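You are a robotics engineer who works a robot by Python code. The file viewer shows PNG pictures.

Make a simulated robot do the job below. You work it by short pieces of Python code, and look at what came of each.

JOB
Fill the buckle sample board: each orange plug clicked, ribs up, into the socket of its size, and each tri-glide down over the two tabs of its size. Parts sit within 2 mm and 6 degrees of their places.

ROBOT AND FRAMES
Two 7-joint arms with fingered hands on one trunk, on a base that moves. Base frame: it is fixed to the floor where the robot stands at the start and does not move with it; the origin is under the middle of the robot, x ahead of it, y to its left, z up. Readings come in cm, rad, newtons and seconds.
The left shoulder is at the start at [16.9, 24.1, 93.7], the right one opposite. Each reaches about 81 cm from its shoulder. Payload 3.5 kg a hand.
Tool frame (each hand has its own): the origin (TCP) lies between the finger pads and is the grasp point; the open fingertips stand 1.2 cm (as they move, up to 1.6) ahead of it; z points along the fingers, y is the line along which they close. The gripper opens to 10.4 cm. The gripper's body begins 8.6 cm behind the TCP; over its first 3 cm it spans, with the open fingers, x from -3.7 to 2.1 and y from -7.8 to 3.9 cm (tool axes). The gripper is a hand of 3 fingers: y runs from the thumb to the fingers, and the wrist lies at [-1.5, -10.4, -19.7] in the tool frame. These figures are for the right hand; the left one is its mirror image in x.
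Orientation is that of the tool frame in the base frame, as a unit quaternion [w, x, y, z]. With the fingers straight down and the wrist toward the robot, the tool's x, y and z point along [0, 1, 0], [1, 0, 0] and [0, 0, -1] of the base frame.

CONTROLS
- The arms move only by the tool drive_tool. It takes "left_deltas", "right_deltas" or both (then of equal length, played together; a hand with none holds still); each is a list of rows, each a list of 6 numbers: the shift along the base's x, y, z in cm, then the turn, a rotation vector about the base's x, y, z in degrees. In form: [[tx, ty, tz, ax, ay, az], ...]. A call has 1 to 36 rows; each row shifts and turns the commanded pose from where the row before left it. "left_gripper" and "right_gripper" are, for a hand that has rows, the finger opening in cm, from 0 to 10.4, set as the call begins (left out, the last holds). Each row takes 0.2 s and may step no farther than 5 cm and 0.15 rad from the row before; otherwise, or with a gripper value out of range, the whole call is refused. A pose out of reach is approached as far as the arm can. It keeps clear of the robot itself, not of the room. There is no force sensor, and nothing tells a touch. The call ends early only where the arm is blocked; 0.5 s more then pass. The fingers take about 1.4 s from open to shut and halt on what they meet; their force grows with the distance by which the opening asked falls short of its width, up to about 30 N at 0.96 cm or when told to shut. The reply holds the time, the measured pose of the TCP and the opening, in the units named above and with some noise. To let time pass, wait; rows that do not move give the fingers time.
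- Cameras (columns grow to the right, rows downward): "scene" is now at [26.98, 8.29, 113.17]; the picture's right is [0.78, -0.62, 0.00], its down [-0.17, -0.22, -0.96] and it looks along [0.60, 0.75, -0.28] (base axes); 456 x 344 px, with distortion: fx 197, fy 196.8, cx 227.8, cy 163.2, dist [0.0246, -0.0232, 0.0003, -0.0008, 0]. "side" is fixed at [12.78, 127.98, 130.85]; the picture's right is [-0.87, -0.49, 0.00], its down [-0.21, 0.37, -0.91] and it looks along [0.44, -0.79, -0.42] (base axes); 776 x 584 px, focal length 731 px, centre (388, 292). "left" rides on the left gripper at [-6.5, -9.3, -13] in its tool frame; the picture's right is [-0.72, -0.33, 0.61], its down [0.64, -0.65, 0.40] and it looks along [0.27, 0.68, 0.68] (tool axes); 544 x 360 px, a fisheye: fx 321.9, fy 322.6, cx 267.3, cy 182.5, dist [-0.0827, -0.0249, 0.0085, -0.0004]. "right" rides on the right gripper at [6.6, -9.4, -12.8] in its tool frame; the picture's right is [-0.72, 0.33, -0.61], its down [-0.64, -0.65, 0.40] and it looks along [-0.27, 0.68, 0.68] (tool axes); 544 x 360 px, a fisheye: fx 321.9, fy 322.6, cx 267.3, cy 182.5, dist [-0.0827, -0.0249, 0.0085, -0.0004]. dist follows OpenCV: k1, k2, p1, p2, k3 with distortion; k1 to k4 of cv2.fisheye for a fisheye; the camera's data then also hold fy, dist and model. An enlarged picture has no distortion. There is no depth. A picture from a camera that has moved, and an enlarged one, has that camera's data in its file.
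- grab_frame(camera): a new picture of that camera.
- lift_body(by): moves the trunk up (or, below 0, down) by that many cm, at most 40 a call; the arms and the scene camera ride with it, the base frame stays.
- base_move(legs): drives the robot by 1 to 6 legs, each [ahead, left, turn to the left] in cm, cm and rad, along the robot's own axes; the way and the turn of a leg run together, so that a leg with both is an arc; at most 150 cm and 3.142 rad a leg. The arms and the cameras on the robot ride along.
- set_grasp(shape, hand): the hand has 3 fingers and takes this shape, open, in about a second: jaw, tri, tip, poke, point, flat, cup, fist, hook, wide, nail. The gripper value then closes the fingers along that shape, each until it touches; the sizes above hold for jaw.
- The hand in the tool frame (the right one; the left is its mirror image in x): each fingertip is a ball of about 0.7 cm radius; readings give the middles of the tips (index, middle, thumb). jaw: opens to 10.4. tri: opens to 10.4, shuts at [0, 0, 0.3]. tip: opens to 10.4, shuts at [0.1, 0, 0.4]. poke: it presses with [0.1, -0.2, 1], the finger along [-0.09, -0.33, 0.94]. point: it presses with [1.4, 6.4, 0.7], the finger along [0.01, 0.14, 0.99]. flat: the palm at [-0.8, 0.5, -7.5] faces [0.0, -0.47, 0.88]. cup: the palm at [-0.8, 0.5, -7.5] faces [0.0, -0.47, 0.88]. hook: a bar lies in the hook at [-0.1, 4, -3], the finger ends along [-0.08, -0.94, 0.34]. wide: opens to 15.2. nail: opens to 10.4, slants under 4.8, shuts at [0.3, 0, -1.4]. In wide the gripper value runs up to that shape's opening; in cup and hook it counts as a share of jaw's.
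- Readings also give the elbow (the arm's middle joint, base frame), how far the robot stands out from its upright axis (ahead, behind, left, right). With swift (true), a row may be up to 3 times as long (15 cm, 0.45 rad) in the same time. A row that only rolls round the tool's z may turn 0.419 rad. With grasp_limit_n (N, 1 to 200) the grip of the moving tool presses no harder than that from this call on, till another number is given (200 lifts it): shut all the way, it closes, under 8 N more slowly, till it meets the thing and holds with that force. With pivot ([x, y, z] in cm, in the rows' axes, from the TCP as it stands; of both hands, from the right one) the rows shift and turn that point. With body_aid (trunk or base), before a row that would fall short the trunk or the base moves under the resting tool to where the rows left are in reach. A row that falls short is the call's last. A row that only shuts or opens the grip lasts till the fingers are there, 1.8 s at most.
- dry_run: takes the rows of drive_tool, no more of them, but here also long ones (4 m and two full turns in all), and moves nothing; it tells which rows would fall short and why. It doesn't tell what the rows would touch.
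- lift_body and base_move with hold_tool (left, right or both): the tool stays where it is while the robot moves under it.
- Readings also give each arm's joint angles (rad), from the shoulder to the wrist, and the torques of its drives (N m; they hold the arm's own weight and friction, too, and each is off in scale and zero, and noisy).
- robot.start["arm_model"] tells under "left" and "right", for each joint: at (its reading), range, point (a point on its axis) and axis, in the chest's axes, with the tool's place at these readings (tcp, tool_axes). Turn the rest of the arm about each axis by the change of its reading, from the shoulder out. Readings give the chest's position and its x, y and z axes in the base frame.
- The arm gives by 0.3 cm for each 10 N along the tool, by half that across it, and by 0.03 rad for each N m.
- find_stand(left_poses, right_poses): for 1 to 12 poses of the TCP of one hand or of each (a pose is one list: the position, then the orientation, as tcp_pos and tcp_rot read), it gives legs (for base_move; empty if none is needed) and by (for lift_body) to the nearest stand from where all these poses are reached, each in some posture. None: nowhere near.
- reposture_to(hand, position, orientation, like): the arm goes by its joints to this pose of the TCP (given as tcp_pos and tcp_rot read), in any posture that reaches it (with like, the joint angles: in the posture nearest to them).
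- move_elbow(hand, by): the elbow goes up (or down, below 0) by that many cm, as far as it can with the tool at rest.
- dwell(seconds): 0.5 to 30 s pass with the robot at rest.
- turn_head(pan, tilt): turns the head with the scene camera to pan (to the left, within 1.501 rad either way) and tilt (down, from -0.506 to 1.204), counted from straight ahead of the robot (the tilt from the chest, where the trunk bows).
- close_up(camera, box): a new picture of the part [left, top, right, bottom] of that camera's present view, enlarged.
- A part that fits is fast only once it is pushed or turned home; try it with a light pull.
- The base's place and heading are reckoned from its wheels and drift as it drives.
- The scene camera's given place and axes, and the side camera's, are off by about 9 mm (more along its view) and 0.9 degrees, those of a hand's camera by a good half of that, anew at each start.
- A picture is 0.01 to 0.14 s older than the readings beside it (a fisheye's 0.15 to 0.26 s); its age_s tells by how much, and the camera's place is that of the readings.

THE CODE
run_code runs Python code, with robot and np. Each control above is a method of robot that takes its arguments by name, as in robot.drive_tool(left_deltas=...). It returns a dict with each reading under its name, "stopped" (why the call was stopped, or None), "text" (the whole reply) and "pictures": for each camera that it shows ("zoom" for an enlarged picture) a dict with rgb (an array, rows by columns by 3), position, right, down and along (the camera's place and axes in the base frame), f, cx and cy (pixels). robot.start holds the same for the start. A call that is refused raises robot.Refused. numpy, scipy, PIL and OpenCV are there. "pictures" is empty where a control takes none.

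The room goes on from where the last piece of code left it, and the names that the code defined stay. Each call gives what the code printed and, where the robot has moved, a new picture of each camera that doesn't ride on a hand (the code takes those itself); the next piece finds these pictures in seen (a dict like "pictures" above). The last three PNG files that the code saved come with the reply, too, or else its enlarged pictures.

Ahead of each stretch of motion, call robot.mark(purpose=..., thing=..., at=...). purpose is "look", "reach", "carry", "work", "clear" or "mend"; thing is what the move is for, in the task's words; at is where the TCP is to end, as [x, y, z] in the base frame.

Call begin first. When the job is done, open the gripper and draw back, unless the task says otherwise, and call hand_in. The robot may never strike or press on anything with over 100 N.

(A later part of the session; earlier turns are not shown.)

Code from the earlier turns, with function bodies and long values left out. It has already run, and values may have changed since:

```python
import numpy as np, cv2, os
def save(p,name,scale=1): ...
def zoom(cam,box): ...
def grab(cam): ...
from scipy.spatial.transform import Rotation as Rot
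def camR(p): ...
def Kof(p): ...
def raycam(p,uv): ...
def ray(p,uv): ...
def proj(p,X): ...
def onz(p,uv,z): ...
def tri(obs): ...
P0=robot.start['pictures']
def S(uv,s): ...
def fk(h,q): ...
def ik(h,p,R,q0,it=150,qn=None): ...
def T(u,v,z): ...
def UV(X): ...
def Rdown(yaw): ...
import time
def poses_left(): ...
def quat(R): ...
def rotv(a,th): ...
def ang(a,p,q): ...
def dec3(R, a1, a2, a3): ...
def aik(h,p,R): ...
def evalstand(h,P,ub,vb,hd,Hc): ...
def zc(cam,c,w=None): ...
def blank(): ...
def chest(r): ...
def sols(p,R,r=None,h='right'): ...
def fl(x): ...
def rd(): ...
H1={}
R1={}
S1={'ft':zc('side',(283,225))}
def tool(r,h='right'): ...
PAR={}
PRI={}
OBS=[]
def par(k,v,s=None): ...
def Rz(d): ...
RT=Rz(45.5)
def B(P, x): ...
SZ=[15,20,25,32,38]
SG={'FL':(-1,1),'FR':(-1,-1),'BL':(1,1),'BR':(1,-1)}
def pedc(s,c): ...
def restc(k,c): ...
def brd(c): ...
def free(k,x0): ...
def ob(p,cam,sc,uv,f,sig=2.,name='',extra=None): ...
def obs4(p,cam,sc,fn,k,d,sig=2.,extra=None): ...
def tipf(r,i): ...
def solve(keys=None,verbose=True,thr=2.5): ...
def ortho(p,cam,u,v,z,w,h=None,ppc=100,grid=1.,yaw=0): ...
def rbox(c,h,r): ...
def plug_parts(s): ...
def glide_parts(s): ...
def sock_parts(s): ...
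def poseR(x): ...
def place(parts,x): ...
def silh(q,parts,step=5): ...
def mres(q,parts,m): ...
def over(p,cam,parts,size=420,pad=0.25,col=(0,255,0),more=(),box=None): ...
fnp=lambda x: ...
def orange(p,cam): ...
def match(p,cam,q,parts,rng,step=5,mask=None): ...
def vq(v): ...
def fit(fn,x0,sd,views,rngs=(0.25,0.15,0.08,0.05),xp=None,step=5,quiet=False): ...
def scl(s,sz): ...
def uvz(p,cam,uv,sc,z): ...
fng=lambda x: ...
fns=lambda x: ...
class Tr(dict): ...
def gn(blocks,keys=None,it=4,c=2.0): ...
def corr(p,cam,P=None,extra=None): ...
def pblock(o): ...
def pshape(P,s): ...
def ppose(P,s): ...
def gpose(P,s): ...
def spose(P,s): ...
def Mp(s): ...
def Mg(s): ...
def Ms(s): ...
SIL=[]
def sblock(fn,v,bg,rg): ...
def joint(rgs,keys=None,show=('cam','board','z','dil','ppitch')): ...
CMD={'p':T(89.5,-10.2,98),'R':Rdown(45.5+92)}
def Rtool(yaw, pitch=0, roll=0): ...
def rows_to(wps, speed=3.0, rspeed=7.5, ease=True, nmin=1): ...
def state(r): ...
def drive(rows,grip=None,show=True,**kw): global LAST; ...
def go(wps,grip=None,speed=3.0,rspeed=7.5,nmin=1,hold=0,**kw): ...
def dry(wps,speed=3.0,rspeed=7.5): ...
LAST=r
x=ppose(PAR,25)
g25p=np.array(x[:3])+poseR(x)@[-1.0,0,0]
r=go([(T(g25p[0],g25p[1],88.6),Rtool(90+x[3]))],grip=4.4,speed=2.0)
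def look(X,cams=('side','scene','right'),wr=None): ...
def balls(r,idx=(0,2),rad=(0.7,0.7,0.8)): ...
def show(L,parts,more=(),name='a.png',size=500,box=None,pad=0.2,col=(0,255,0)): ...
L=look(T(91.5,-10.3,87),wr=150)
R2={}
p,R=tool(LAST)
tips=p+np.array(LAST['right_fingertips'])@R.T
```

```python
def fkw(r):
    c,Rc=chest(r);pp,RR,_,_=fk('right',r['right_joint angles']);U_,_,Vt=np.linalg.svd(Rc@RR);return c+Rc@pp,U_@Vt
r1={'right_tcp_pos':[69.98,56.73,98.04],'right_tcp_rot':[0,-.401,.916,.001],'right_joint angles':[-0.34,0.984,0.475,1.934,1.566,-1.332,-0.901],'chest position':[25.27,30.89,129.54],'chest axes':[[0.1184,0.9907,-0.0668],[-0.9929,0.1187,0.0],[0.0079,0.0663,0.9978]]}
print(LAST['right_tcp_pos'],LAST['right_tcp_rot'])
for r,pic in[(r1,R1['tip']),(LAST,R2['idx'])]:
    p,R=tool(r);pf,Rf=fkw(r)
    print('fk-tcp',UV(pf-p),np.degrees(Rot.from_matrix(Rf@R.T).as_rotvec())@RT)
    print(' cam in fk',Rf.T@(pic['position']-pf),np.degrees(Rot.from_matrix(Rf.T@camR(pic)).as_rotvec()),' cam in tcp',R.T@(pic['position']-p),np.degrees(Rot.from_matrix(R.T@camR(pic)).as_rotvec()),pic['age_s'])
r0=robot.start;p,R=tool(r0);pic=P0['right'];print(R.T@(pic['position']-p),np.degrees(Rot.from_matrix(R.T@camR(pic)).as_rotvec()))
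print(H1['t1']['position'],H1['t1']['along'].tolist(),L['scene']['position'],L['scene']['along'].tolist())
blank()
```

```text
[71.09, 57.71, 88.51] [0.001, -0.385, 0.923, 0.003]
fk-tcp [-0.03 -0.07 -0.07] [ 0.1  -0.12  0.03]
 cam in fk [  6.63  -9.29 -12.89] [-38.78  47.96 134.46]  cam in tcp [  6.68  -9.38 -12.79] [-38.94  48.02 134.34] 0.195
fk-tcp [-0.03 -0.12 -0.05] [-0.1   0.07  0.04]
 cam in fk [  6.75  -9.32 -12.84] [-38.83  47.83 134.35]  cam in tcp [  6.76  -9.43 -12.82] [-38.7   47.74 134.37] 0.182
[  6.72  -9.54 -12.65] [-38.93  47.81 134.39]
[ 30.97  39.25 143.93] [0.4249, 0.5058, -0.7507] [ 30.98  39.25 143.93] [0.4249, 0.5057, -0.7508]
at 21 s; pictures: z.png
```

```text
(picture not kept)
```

```python
MP=np.array([6.72,-9.42,-12.78]);MR=Rot.from_rotvec(np.radians([-38.85,47.85,134.37])).as_matrix()
def best_tool(r,pic):
    p,R=tool(r);U_,_,Vt=np.linalg.svd(camR(pic.get('_raw',pic)));R2_=U_@Vt@MR.T;p2=pic.get('_raw',pic)['position']-R2_@MP
    Rm=Rot.from_matrix([R,R2_]).mean().as_matrix();return (p+p2)/2,Rm
def fixpic(pic,pR,extra=None):
    if '_raw' not in pic:pic['_raw']={k:pic[k] for k in('position','right','down','along')}
    p,R=pR;pic['position']=p+R@MP;pic['right'],pic['down'],pic['along']=(R@MR).T;pic.pop('_R',None)
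    if extra:pic['extra']=extra
r1['right_fingertips']=[[0.63,5.79,0.35],[-1.05,5.83,0.41],[0.03,-5.98,0.21]]
t1=best_tool(r1,R1['tip']);t2=best_tool(LAST,R2['idx'])
par('e1',np.zeros(6),[.04]*3+[.12]*3);par('e2',np.zeros(6),[.04]*3+[.12]*3)
for v in R1.values():fixpic(v,t1,'e1')
for v in R2.values():fixpic(v,t2,'e2')
OBS[:]=[o for o in OBS if o[5] not in('idx','mid','thumb','p25L')]
def tipx(pR,r,i):
    X=pR[0]+pR[1]@np.array(r['right_fingertips'][i]);return lambda P:X
def noex(p): q=dict(p);q.pop('extra',None);return q
ob(S1['ft'],'side',1.5,(645,580),tipx(t1,r1,0),5,'idx');ob(S1['ft'],'side',1.5,(526,603),tipx(t1,r1,1),5,'mid')
ob(H1['ft'],'scene',2.5,(278,562),tipx(t1,r1,0),3.5,'idx');ob(H1['ft'],'scene',2.5,(848,550),tipx(t1,r1,2),3.5,'thumb')
ob(noex(R1['tip']),'right',2,(612,651),tipx(t1,r1,1),7,'mid')
ob(noex(R2['idx']),'right',1.25,(303,392),tipx(t2,LAST,0),4,'idx2')
obs4(R2['rest'],'right',1.25,restc,1,dict(FL=(482,137),FR=(448,160),BL=(601,226),BR=(573,251)))
obs4(R2['rest'],'right',1.25,restc,2,dict(FL=(138,413),FR=(77,461),BL=(261,481),BR=(205,528)),3)
for s,d in {38:dict(FL=(975,177),FR=(861,245),BL=(1106,312),BR=(1012,396)),32:dict(FL=(1143,85),FR=(1078,125),BL=(1239,190),BR=(1185,239)),25:dict(FL=(1265,21),FR=(1227,45),BL=(1334,99),BR=(1304,130))}.items():
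    obs4(R2['tab'],'right',1.25,pedc,s,{k:(v[0]-680,v[1]) for k,v in d.items()})
SIL+=[(Mp(25),(R2['p25'],'right'),'t','p25b'),(Mp(15),(R2['p15'],'right'),'t','p15b'),(Ms(38),(R2['s38'],'right'),'b','s38b')]
gn([pblock(o) for o in OBS],keys=['cam_right','e1','e2'],it=5)
joint([0.2,0.12,0.08,0.05],show=('cam','board','z','e1','e2','ppitch'))
for s in SZ:print(s,ppose(PAR,s),gpose(PAR,s),spose(PAR,s))
print(PAR['psh'])
fixpic(L['right'],t2,'e2')
def balls(r,pR=None,idx=(0,2),rad=(0.7,0.7,0.8)):
    p,R=pR or tool(r);th=np.array([[np.cos(a)*np.cos(b),np.sin(a)*np.cos(b),np.sin(b)] for a in np.radians(np.arange(0,360,15)) for b in np.radians(np.arange(-75,76,15))])
    return [p+R@np.array(r['right_fingertips'][i])+rad[i]*th for i in idx]
show(L,Mp(25)(PAR),[(balls(LAST,t2),(0,255,255))])
```

```text
pts 0.67 [('right', '25FL', [-3.4, 0.7])]
sil mm p15/scene:0.08 p15/side:0.09 p15/right:0.12 p15/right:0.04 g15/scene:0.09 g15/side:0.03 s15/side:0.09 s15/scene:0.19 s15/scene0:0.21 p20/scene:0.11 p20/side:0.06 g20/scene:0.10 g20/side:0.04 s20/side:0.07 s20/scene:0.11 s20/scene0:0.17 p25/right:0.13 p25/scene:0.11 p25/side:0.05 g25/scene:0.07 g25/side:0.06 g25/right:0.05 s25/side:0.05 s25/scene:0.11 s25/scene0:0.22 p32/scene:0.22 p32/side:0.09 g32/scene:0.10 g32/side:0.06 s32/side:0.03 s32/scene:0.13 s32/scene0:0.10 p38/scene:0.11 p38/side:0.08 g38/scene:0.05 g38/side:0.03 s38/side:0.14 s38/scene:0.20 s38/scene0:0.13 s38/right:0.05 p25b/right:0.07 p15b/right:0.08 s38b/right:0.03
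board [76.95  0.3   0.78] [0.07 0.08 0.25]
cam_right [ 0.89 -0.09  0.55  0.13  0.18  0.17] [0.05 0.07 0.07 0.17 0.14 0.19]
cam_scene [-0.09 -0.35 -1.55 -0.36 -0.87  0.8 ] [0.2  0.1  0.24 0.07 0.17 0.19]
cam_scene0 [-0.1  -0.12 -1.55 -0.24 -1.04  0.55] [0.31 0.12 0.26 0.09 0.25 0.08]
cam_side [-0.07 -0.37 -0.82 -0.44 -0.31 -0.38] [0.39 0.06 0.36 0.02 0.23 0.11]
e1 [-0.06  0.05  0.07 -0.04  0.05 -0.02] [0.03 0.03 0.03 0.08 0.08 0.09]
e2 [ 0.06 -0.04 -0.07  0.04 -0.04  0.04] [0.03 0.03 0.03 0.08 0.08 0.09]
ppitch [2.39] [0.08]
zb [86.62] [0.06]
zp [87.22] [0.05]
zr [86.13] [0.06]
zs [88.37] [0.05]
ztray [85.45] [0.06]
15 [ 89.15 -16.51  85.77 -91.88   2.39   0.  ] [ 87.79 -31.06  85.65   4.28   0.     0.  ] [92.23 35.4  88.38  0.78  0.    0.  ]
20 [ 92.24 -37.63  85.83   9.07   2.39   0.  ] [ 81.06 -23.16  86.34   0.49   0.     0.  ] [91.8  27.88 88.37  0.78  0.    0.  ]
25 [ 91.92 -10.32  85.89  -0.42   2.39   0.  ] [  78.51  -18.56   85.64 -114.13    0.      0.  ] [91.42 20.37 88.37  0.78  0.    0.  ]
32 [ 89.14 -23.93  85.96 -55.91   2.39   0.  ] [ 98.03  -9.79  85.65 -79.14   0.     0.  ] [90.91 12.86 88.35  0.78  0.    0.  ]
38 [  97.88  -27.2    86.01 -180.15    2.39    0.  ] [ 81.24 -30.45  86.33   0.64   0.     0.  ] [90.54  5.33 88.36  0.78  0.    0.  ]
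[1.63 0.88 2.18 1.4  0.58 1.3  0.62 1.39 1.59 3.13 1.07 0.36 2.72 0.21]
at 21 s; pictures: a.png
```

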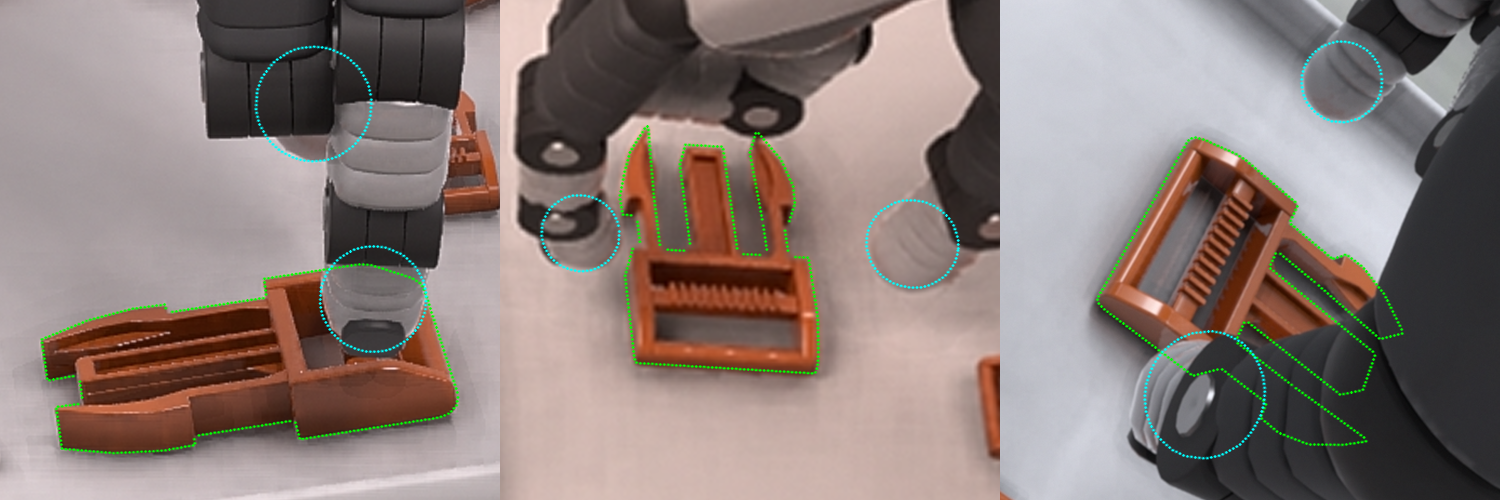

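```python
def now():
    g=grab('right');return best_tool(LAST,g)
def bias():
    p,R=now();return p-CMD['p'],Rot.from_matrix(R@CMD['R'].T).as_rotvec()
def aim(p,R,b=None,k=1.):
    b=b or bias();return (np.array(p)-k*b[0],Rot.from_rotvec(-k*b[1]).as_matrix()@R)
b=bias();print(UV(b[0]),np.degrees(b[1])@RT)
x=ppose(PAR,25);g=np.array(x[:3])+poseR(x)@[-0.95,0,0]
w=aim(T(g[0],g[1],PAR['ztray'][0]+1.17),Rtool(90+x[3],0,-1.5),b,0.7)
r=go([w],speed=0.7)
print(UV(now()[0]))
def look(X,cams=('side','scene','right'),wr=None):
    out={}
    for cam in cams:
        g=grab(cam)
        if cam=='right':pR=best_tool(LAST,g);fixpic(g,pR)
        uv=proj(corr(g,cam),X)[0]
        out[cam]=zc(cam,uv,wr if cam=='right' and wr else (100 if cam=='right' else None))
        if cam=='right':fixpic(out[cam],pR)
    return out
L=look(T(91.5,-10.3,86.3),wr=150)
show(L,Mp(25)(PAR),[(balls(LAST,now()),(0,255,255))])
```

```text
[ 0.04  0.07 -0.08] [ 0.21 -0.21  0.22]
t 22.3 stop None tcp [ 90.96 -10.41  86.61] err [ 0.01 -0.05 -0.06] [-0.01 -0.2  -0.  ] open 4.28 tips [[0.02, 2.92, 0.45], [-0.92, -0.48, -4.78], [0.01, -3.02, 0.23]] 
 q [-0.222, 0.85, 0.225, 1.639, 1.478, -1.168, -1.147] elbow [ 67.88 -34.11 110.09] tq [4.79, 6.8, 5.36, 3.91, 0.25, 0.22, 0.0] chest z 129.55
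["right joints allow a turn about the tool's z of: [5.236, -2.443]"]
[ 90.99 -10.36  86.62]
at 22 s; pictures: scene, side, a.png
```

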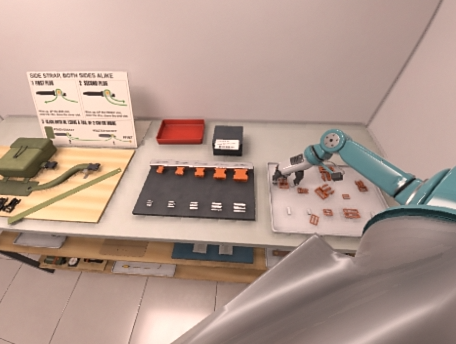

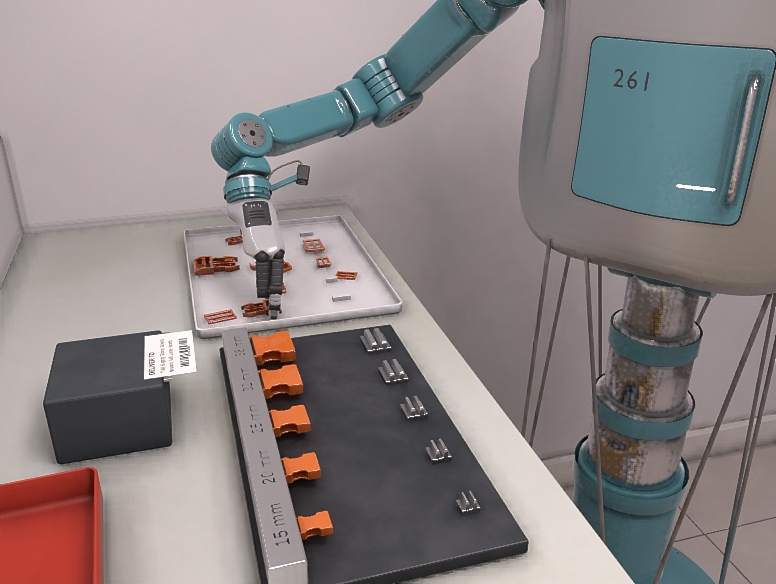

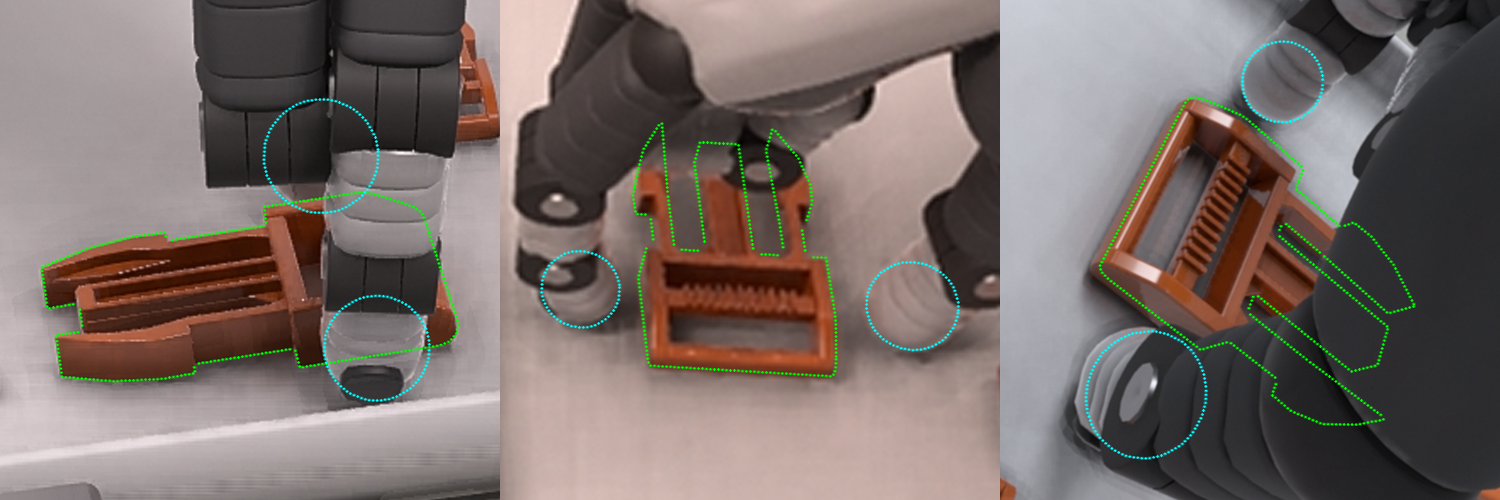

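```python
r=drive([[0.]*6],grip=0,grasp_limit_n=20)
def fitpose(fn6,x0,L,sd=(.3,.3,.3,4,4,3),rngs=(0.2,0.12,0.08,0.05),cams=('side','scene','right'),masks=None):
    # fn6: pose -> parts; the hand camera gets a free small shift of its own
    par('e_tmp',np.zeros(6),[.04]*3+[.15]*3);PAR['e_tmp'][:]=0;PAR['x_tmp']=np.array(x0,float);PRI['x_tmp']=(np.array(x0,float),np.array(sd,float))
    if 'right' in L:L['right']['extra']='e_tmp'
    fn=lambda P:fn6(P['x_tmp'])
    for rg in rngs:
        sb=[sblock(fn,(L[c],c)+((masks[c],) if masks and c in masks else ()),'t',rg) for c in cams]
        e=gn(sb,['x_tmp','e_tmp'],it=3)
    print('fit',PAR['x_tmp'],'sd',e['x_tmp'],[(len(b(PAR)),round(float(np.median(np.abs(b(PAR))))*b.mm,2)) for b in sb if len(b(PAR))],'e',PAR['e_tmp'])
    return PAR['x_tmp'].copy()
def Fp(s): sh=plug_parts(pshape(PAR,s));return lambda x:place(sh,x)
def Fg(s): sh=glide_parts(PAR[f'gs{s}']);return lambda x:place(sh,x)
L=look(T(91.5,-10.3,86.3),wr=150)
x=fitpose(Fp(25),ppose(PAR,25),L)
show(L,Fp(25)(x),[(balls(LAST,now()),(0,255,255))])
```

```text
t 23.9 stop None tcp [ 90.95 -10.4   86.58] err [-0.   -0.03 -0.09] [-0.01 -0.2  -0.  ] open 2.5 tips [[-0.07, 1.93, 0.38], [-0.81, -0.34, -5.28], [-0.05, -2.21, 0.32]] 
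 q [-0.222, 0.85, 0.223, 1.639, 1.478, -1.168, -1.147] elbow [ 67.88 -34.11 110.09] tq [4.37, 6.24, 5.93, 3.71, 0.32, 0.28, -0.07] chest z 129.54
["right joints allow a turn about the tool's z of: [5.236, -2.443]"]
fit [ 91.97 -10.48  85.89  -0.71   0.58  -0.78] sd [0.01 0.01 0.01 0.18 0.16 0.17] [(100, np.float64(0.04)), (91, np.float64(0.22)), (90, np.float64(0.04))] e [ 0.05  0.03  0.05 -0.08  0.18 -0.12]
at 24 s; pictures: scene, side, a.png
```

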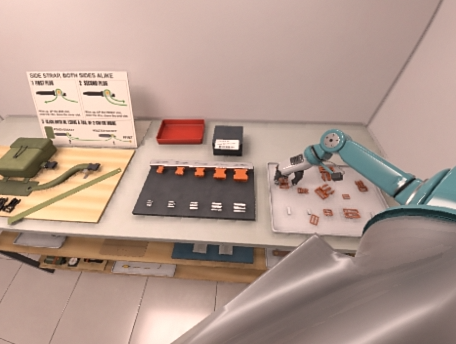

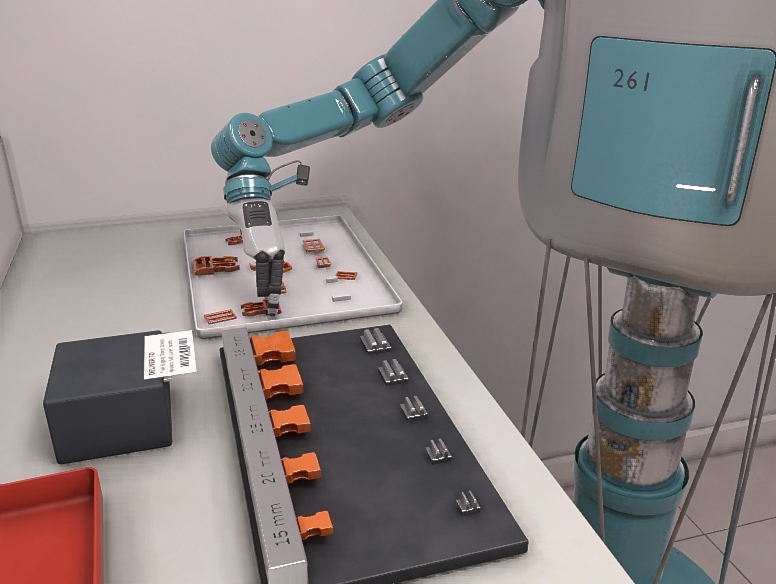

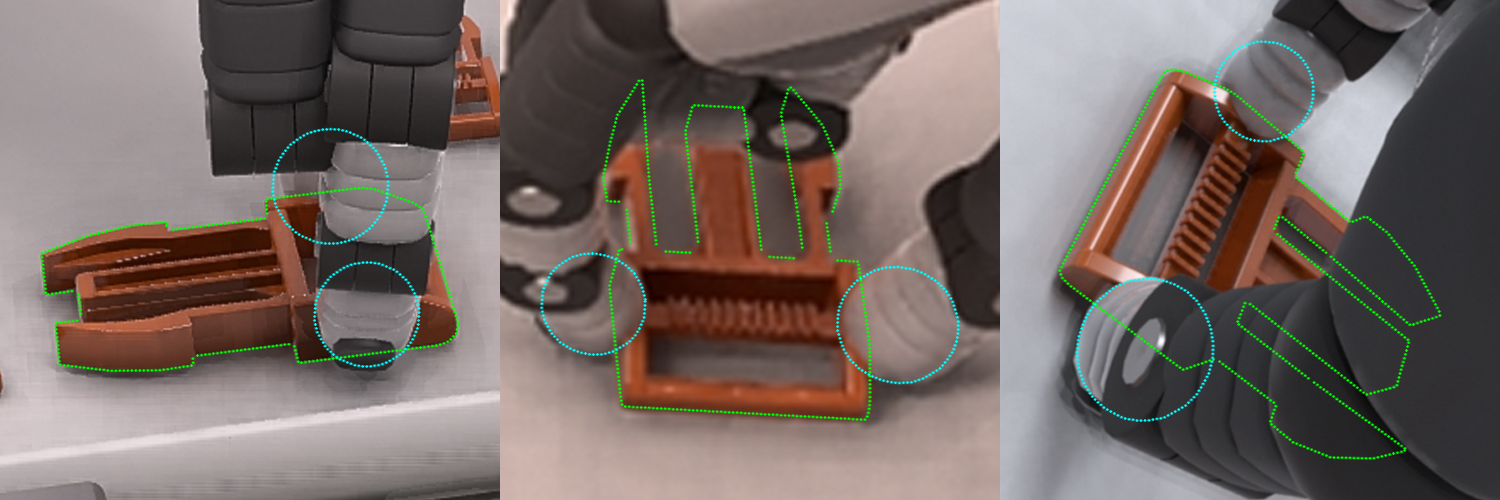

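```python
def W6(x): return RT@np.array(x[:3]),RT@poseR(x)
def to6(p,R):
    e=Rot.from_matrix(RT.T@R).as_euler('ZYX',degrees=True);return np.r_[RT.T@p,e]
def moved(x,xt,frm=None):
    # commanded tool pose that brings a held part from pose x to pose xt
    p,R=W6(x);pt,Rt=W6(xt);D=Rt@R.T;cp,cR=frm or (CMD['p'],CMD['R']);return pt+D@(cp-p),D@cR
def pred(x,frm):
    # where the held part is now, had it pose x at commanded pose frm
    p,R=W6(x);D=CMD['R']@frm[1].T;return to6(CMD['p']+D@(p-frm[0]),D@R)
def cmd(): return (CMD['p'].copy(),CMD['R'].copy())
def sock_t(s,gap):
    y=spose(PAR,s);y[:3]+=poseR(y)@[-gap,0,0];return y
def up(w,du=0,dv=0,dz=0): return (w[0]+T(du,dv,dz),w[1])
Lp=lambda s:pshape(PAR,s)[10]
c0=cmd();x0=x.copy()
w=moved(x,sock_t(25,Lp(25)+0.5));print(UV(w[0]))
wps=[up(c0,0,0,1.5),(T(89.5,-7,91.3),c0[1]),(T(86.6,2,91.8),w[1]),up(w,-0.5,-4,2.6),up(w,-0.2,-0.5,1.2),w]
dry(wps)
robot.mark(purpose='carry',thing='25 mm plug',at=fl(w[0]))
r=go([up(c0,0,0,1.2)],speed=0.6,show=False) if False else None
rows=rows_to(wps[:1],speed=0.75,ease=False);sv=cmd();CMD['p']=wps[0][0];rows+=rows_to(wps[1:],speed=3);CMD['p']=sv[0]
r=drive(rows)
xp=pred(x0,c0);L=look(RT@(xp[:3]+[0.8,0,0]),wr=150)
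x=fitpose(Fp(25),xp,L);print('pred',xp,'sock',spose(PAR,25))
show(L,Fp(25)(x),[(Ms(25)(PAR),(0,255,255))])
```

```text
[86.76 20.39 89.14]
every row is in reach
right fingertips at the last pose, as now bent (base frame): [[44.9, 77.5, 88.9], [47.3, 76.3, 94.5], [47.9, 74.7, 88.8]]
t 27.4 stop None tcp [86.83 20.34 89.16] err [ 0.07 -0.05  0.02] [ 0.16 -0.04 -0.11] open 1.99 tips [[0.01, 1.71, 0.44], [-0.84, -0.29, -5.85], [0.21, -1.71, 0.31]] 
 q [0.492, 0.426, -0.454, 1.574, 0.89, -1.18, -0.539] elbow [ 74.02 -14.46 104.94] tq [10.92, 1.97, 4.75, 5.51, 0.32, 0.59, -0.07] chest z 129.54
["right joints allow a turn about the tool's z of: [1.571, -1.571]"]
fit [ 87.87  20.57  88.26  -5.25  -5.55 -11.88] sd [0.01 0.01 0.01 0.18 0.19 0.24] [(279, np.float64(0.07)), (92, np.float64(0.11)), (63, np.float64(0.04))] e [ 0.1  -0.    0.06  0.02  0.31 -0.13]
pred [87.79 20.32 88.37  0.78  0.    0.  ] sock [91.42 20.37 88.37  0.78  0.    0.  ]
at 27 s; pictures: scene, side, a.png
```

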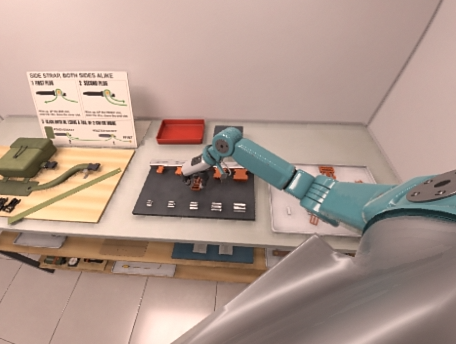

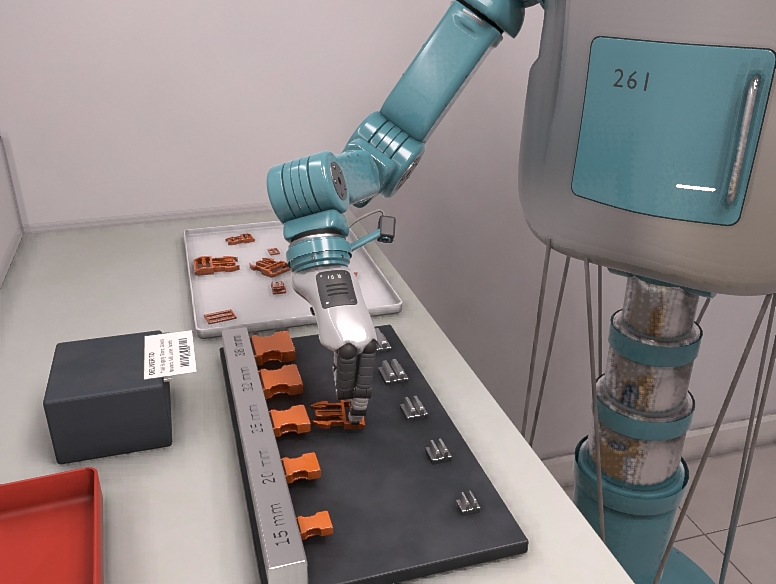

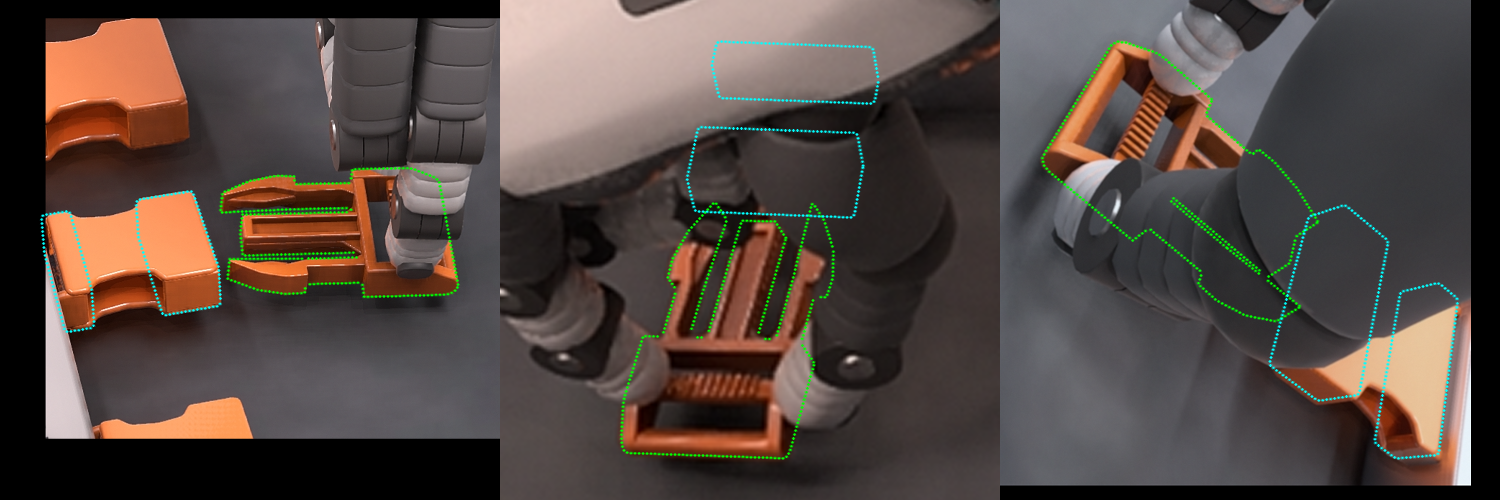

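```python
pR=now()
def zr(X,w=90):
    g=grab('right');pR=best_tool(LAST,g);fixpic(g,pR);o=zc('right',proj(corr(g,'right'),X)[0],w);fixpic(o,pR);return o
A=zr(T(86.8,20.8,88.5));print(UV(pR[0]))
bl=balls(LAST,pR)
save(np.hstack([over(L['side'],'side',Fp(25)(x),720,0.1,col=None),cv2.resize(A['rgb'],(720,720),interpolation=cv2.INTER_CUBIC)]),'a.png')
pp,RR=W6(x);print([ (RR.T@(b.mean(0)-pp)) for b in bl])
```

```text
[86.83 20.35 89.11]
[array([-1.15,  1.24,  0.87]), array([-0.99, -2.1 ,  0.15])]
at 27 s; pictures: a.png
```

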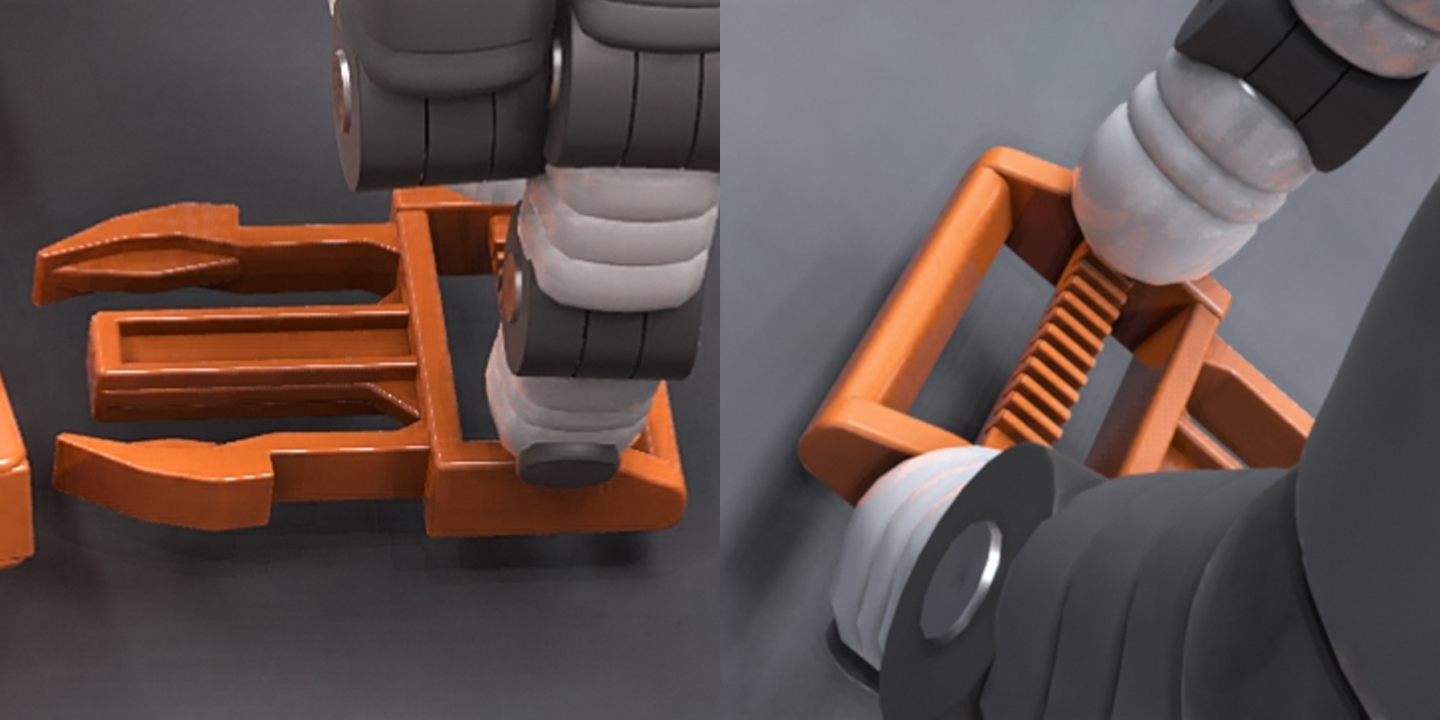

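```python
def tips_err(s,x):
    # plug against socket, in the socket's axes: tip middle, frame front, angles
    p,R=W6(x);ps,Rs=W6(spose(PAR,s));tip=Rs.T@(p+R@[Lp(s),0,0]-ps);fr=Rs.T@(p-ps)
    print('tip',tip,'front',fr,'yaw,pitch,roll',Rot.from_matrix(Rs.T@R).as_euler('ZYX',degrees=True))
tips_err(25,x)
c0=cmd();x0=x.copy();w=moved(x,sock_t(25,Lp(25)+0.3));print(UV(w[0]))
r=go([w],speed=1,rspeed=4)
xp=pred(x0,c0);L=look(RT@(xp[:3]+[0.8,0,0]),wr=150)
x=fitpose(Fp(25),xp,L);tips_err(25,x)
show(L,Fp(25)(x),[(Ms(25)(PAR),(0,255,255))])
```

```text
tip [-0.45 -0.07  0.19] front [-3.55  0.26 -0.11] yaw,pitch,roll [ -6.03  -5.55 -11.88]
[87.01 19.83 89.27]
t 29.0 stop None tcp [86.99 19.68 89.23] err [-0.02 -0.14 -0.04] [ 0.03  0.07 -0.18] open 2.13 tips [[0.39, 1.74, 0.39], [-0.84, -0.29, -5.85], [0.29, -1.87, 0.25]] 
 q [0.44, 0.452, -0.346, 1.468, 1.243, -1.105, -0.885] elbow [ 73.66 -16.12 105.11] tq [11.29, 1.93, 4.4, 5.47, 0.42, 0.44, 0.01] chest z 129.54
["right joints allow a turn about the tool's z of: [1.571, -2.094]"]
fit [87.77 20.32 88.27  3.65  3.31 -0.63] sd [0.01 0.01 0.01 0.17 0.17 0.2 ] [(158, np.float64(0.13)), (113, np.float64(0.37)), (64, np.float64(0.09))] e [ 0.1  -0.02  0.05  0.18  0.21 -0.19]
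tip [-0.53  0.16 -0.28] front [-3.65  0.   -0.1 ] yaw,pitch,roll [ 2.87  3.31 -0.63]
at 29 s; pictures: scene, side, a.png
```

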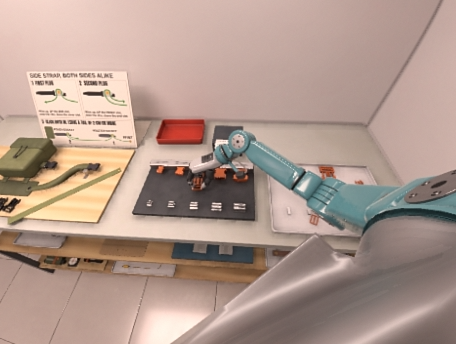

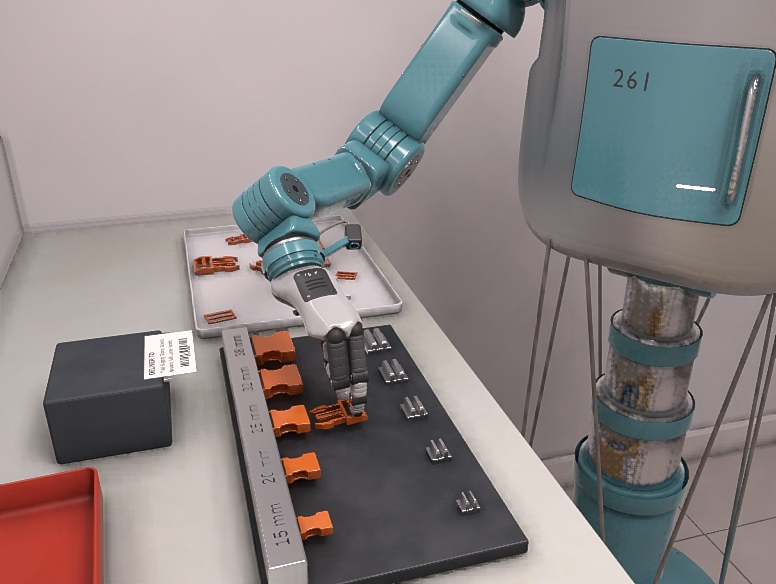

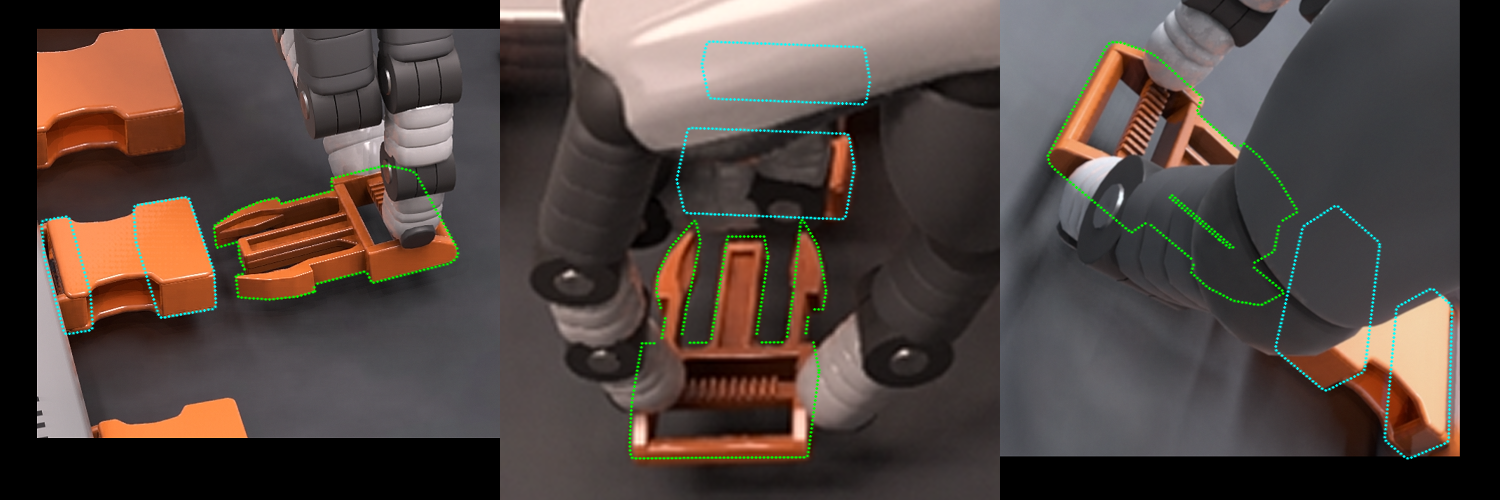

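```python
x=fitpose(Fp(25),x,L,rngs=(0.12,0.08,0.06,0.04,0.04));tips_err(25,x)
xs=fitpose(Fp(25),x,L,rngs=(0.08,0.06,0.04,0.04),cams=('side','scene'));tips_err(25,xs)
print([L[c]['age_s'] for c in L])
show({c:L[c] for c in('side','scene')},Fp(25)(xs),size=720,pad=0.15)
```

```text
fit [87.77 20.32 88.27  3.67  3.31 -0.64] sd [0.01 0.01 0.01 0.17 0.17 0.2 ] [(156, np.float64(0.11)), (113, np.float64(0.36)), (63, np.float64(0.1))] e [ 0.1  -0.02  0.05  0.18  0.21 -0.19]
tip [-0.53  0.16 -0.28] front [-3.65  0.   -0.1 ] yaw,pitch,roll [ 2.89  3.31 -0.64]
fit [87.78 20.31 88.27  4.45  3.06 -1.22] sd [0.01 0.01 0.01 0.24 0.23 0.23] [(157, np.float64(0.06)), (113, np.float64(0.26))] e [0. 0. 0. 0. 0. 0.]
tip [-0.53  0.19 -0.26] front [-3.64 -0.01 -0.1 ] yaw,pitch,roll [ 3.67  3.06 -1.22]
[0.049, 0.02, 0.195]
at 29 s; pictures: a.png
```

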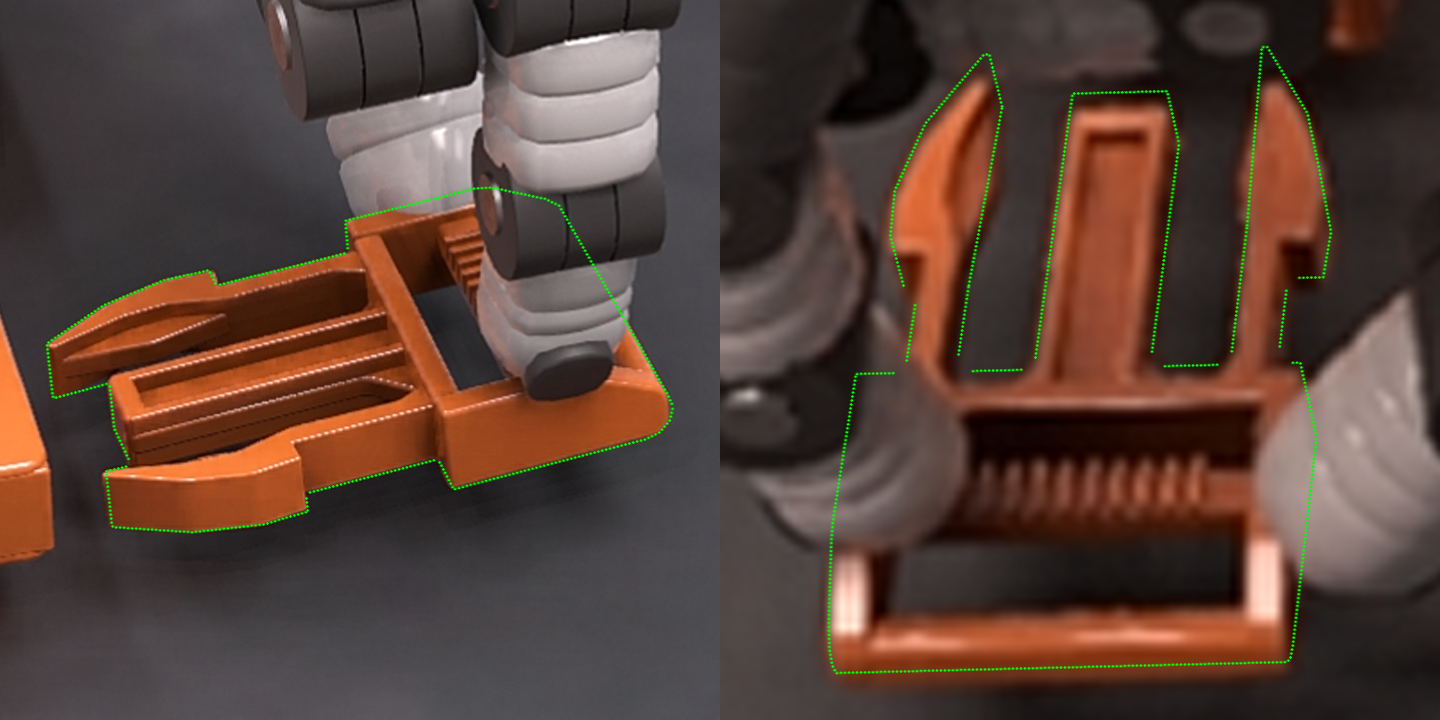

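```python
def fitpose(fn6,x0,L,sd=(.3,.3,.3,4,4,3),rngs=(0.25,0.15,0.1,0.06,0.04),cams=('side','scene','right'),refs=(),bg='t'):
    par('e_tmp',np.zeros(6),[.05]*3+[.2]*3);PAR['e_tmp'][:]=0
    par('h_tmp',np.zeros(6),[.03]*3+[.05,.02,.02]);PAR['h_tmp'][:]=0
    PAR['x_tmp']=np.array(x0,float);PRI['x_tmp']=(np.array(x0,float),np.array(sd,float))
    if 'right' in L:L['right']['extra']='e_tmp'
    if 'scene' in L:L['scene']['extra']='h_tmp'
    fn=lambda P:fn6(P['x_tmp'])
    for rg in rngs:
        sb=[sblock(fn,(L[c],c),bg,rg) for c in cams]
        rb=[sblock(f,(L[c],c),'b',min(rg,0.12)) for f in refs for c in cams if c!='side']
        e=gn(sb+rb,['x_tmp','e_tmp','h_tmp'],it=3)
    print('fit',PAR['x_tmp'],'sd',e['x_tmp'],[(len(b(PAR)),round(float(np.median(np.abs(b(PAR))))*float(b.mm),2)) for b in sb+rb if len(b(PAR))],'e',PAR['e_tmp'],'h',PAR['h_tmp'])
    return PAR['x_tmp'].copy()
def frozen(f): v=f(PAR);return lambda P:v
def srefs(skip=()): return [frozen(Ms(s)) for s in SZ if s not in skip]
x=fitpose(Fp(25),x,L,refs=srefs((25,)),bg='b');tips_err(25,x)
c0=cmd();x0=x.copy();w=moved(x,sock_t(25,Lp(25)+0.12));print(UV(w[0]))
r=go([w],speed=1,rspeed=4)
xp=pred(x0,c0);L=look(RT@(xp[:3]+[0.8,0,0]),wr=150)
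x=fitpose(Fp(25),xp,L,refs=srefs((25,)),bg='b');tips_err(25,x)
show(L,Fp(25)(x),[(Ms(25)(PAR),(0,255,255))])
```

```text
fit [87.77 20.31 88.27  3.4   3.7  -0.55] sd [0.01 0.01 0.01 0.18 0.17 0.2 ] [(156, 0.07), (112, 0.43), (63, 0.05), (16, 0.22), (39, 0.16), (54, 0.26), (18, 0.12)] e [ 0.09 -0.01  0.01  0.31  0.19 -0.29] h [ 0.   -0.01  0.01 -0.   -0.   -0.03]
tip [-0.53  0.14 -0.3 ] front [-3.65 -0.   -0.1 ] yaw,pitch,roll [ 2.62  3.7  -0.55]
[87.33 19.86 89.31]
t 29.7 stop None tcp [87.32 19.73 89.27] err [-0.01 -0.13 -0.04] [0.33 0.11 0.06] open 2.02 tips [[-0.01, 1.56, 0.41], [-0.84, -0.29, -5.85], [0.29, -1.87, 0.25]] 
 q [0.398, 0.457, -0.339, 1.532, 1.18, -1.042, -0.855] elbow [ 72.7  -17.   104.24] tq [10.61, 2.64, 4.75, 5.95, 0.38, 0.57, 0.0] chest z 129.54
["right joints allow a turn about the tool's z of: [1.396, -2.443]"]
fit [88.3  20.23 88.37 -4.22 -1.11  0.64] sd [0.01 0.01 0.01 0.18 0.17 0.19] [(140, 0.04), (96, 0.24), (62, 0.04), (13, 0.1), (38, 0.18), (41, 0.41), (19, 0.3)] e [ 0.07 -0.02  0.01  0.1   0.25 -0.05] h [-0.   -0.   -0.   -0.   -0.   -0.01]
tip [-0.01 -0.36  0.07] front [-3.12 -0.09  0.  ] yaw,pitch,roll [-5.   -1.11  0.64]
at 30 s; pictures: scene, side, a.png
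```

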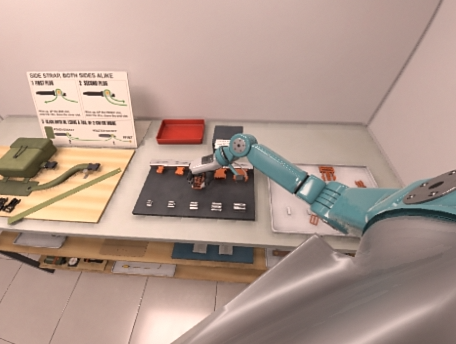

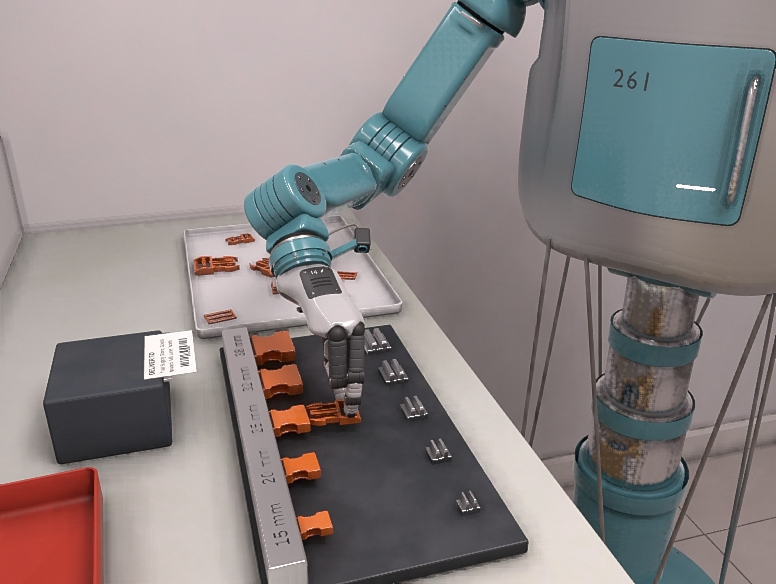

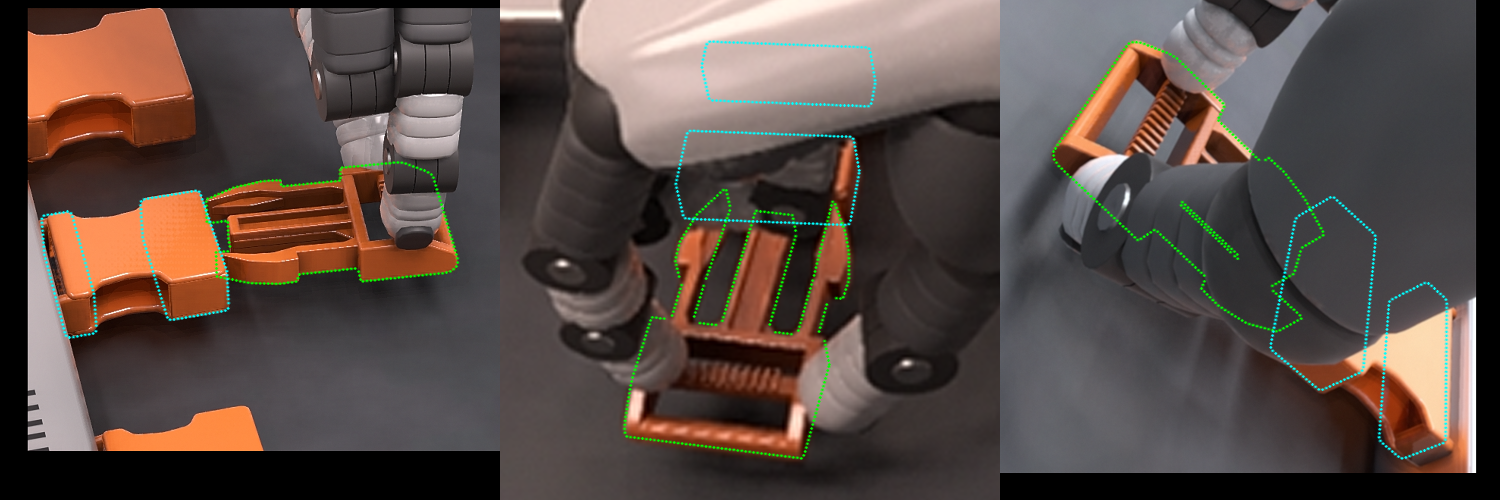

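```python
for i in range(3):
    time.sleep(0.2)
    L2=look(RT@(xp[:3]+[0.8,0,0]),cams=('side',));g=robot.grab_frame(camera='side');print(g['text'],g['taken'])
    print(np.abs(L2['side']['rgb'].astype(int)-L['side']['rgb']).mean())
x2=fitpose(Fp(25),x,L2,cams=('side',),sd=(.1,.05,.1,4,4,1),bg='b');tips_err(25,x2)
show(L2,Fp(25)(x2),[(Ms(25)(PAR),(0,255,255))],size=800,pad=0.05)
```

```text
taken 
0.8006321199924681
taken 
0.7989933448665443
taken 
0.8009873840794615
fit [88.3  20.23 88.37 -4.02 -1.17  0.53] sd [0.01 0.05 0.03 0.44 0.34 0.22] [(139, 0.04)] e [0. 0. 0. 0. 0. 0.] h [0. 0. 0. 0. 0. 0.]
tip [-0.01 -0.36  0.07] front [-3.12 -0.09  0.  ] yaw,pitch,roll [-4.81 -1.17  0.53]
at 30 s; pictures: a.png
```

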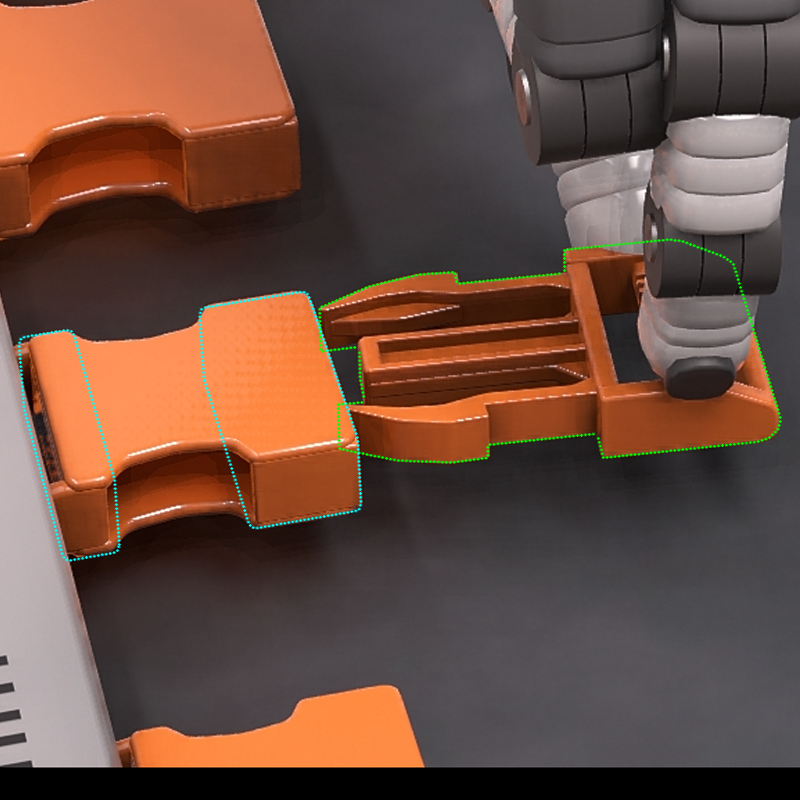

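```python
robot.mark(purpose='work',thing='25 mm plug into its socket',at=fl(CMD['p']+T(3.1,0,0)))
c0=cmd();x0=x.copy()
xt=sock_t(25,Lp(25)-0.02);xt[3]-=1.5;xt[1]+=0.0
w1=moved(x,xt);xt2=sock_t(25,Lp(25)-0.8);xt2[3]-=1.0;w2=moved(x,xt2)
r=go([w1,w2],speed=0.3,rspeed=2)
xp=pred(x0,c0);L=look(RT@(xp[:3]+[0.8,0,0]),wr=150)
x=fitpose(Fp(25),xp,L,refs=srefs((25,)),bg='b');tips_err(25,x)
show(L,Fp(25)(x),[(Ms(25)(PAR),(0,255,255))])
```

```text
t 31.2 stop None tcp [87.8  19.99 89.47] err [-0.37  0.08  0.14] [-0.22  0.25 -0.07] open 2.2 tips [[0.56, 1.65, 0.48], [-0.84, -0.29, -5.85], [0.48, -1.77, 0.2]] 
 q [0.464, 0.454, -0.354, 1.442, 1.248, -1.105, -0.937] elbow [ 73.95 -15.74 105.31] tq [13.46, 3.72, 6.97, 4.16, -0.23, 1.18, -0.24] chest z 129.54
["right joints allow a turn about the tool's z of: [1.571, -2.094]"]
fit [89.39 20.53 88.31  4.02  1.75 -1.45] sd [0.01 0.01 0.01 0.33 0.26 0.21] [(39, 0.14), (34, 0.93), (25, 0.1), (10, 0.21), (38, 0.13), (52, 0.19), (21, 0.18)] e [ 0.07 -0.07  0.02  0.3   0.52  0.07] h [ 0.    0.   -0.03 -0.   -0.01 -0.02]
tip [ 1.09  0.37 -0.16] front [-2.03  0.2  -0.06] yaw,pitch,roll [ 3.24  1.75 -1.45]
at 31 s; pictures: scene, side, a.png
```

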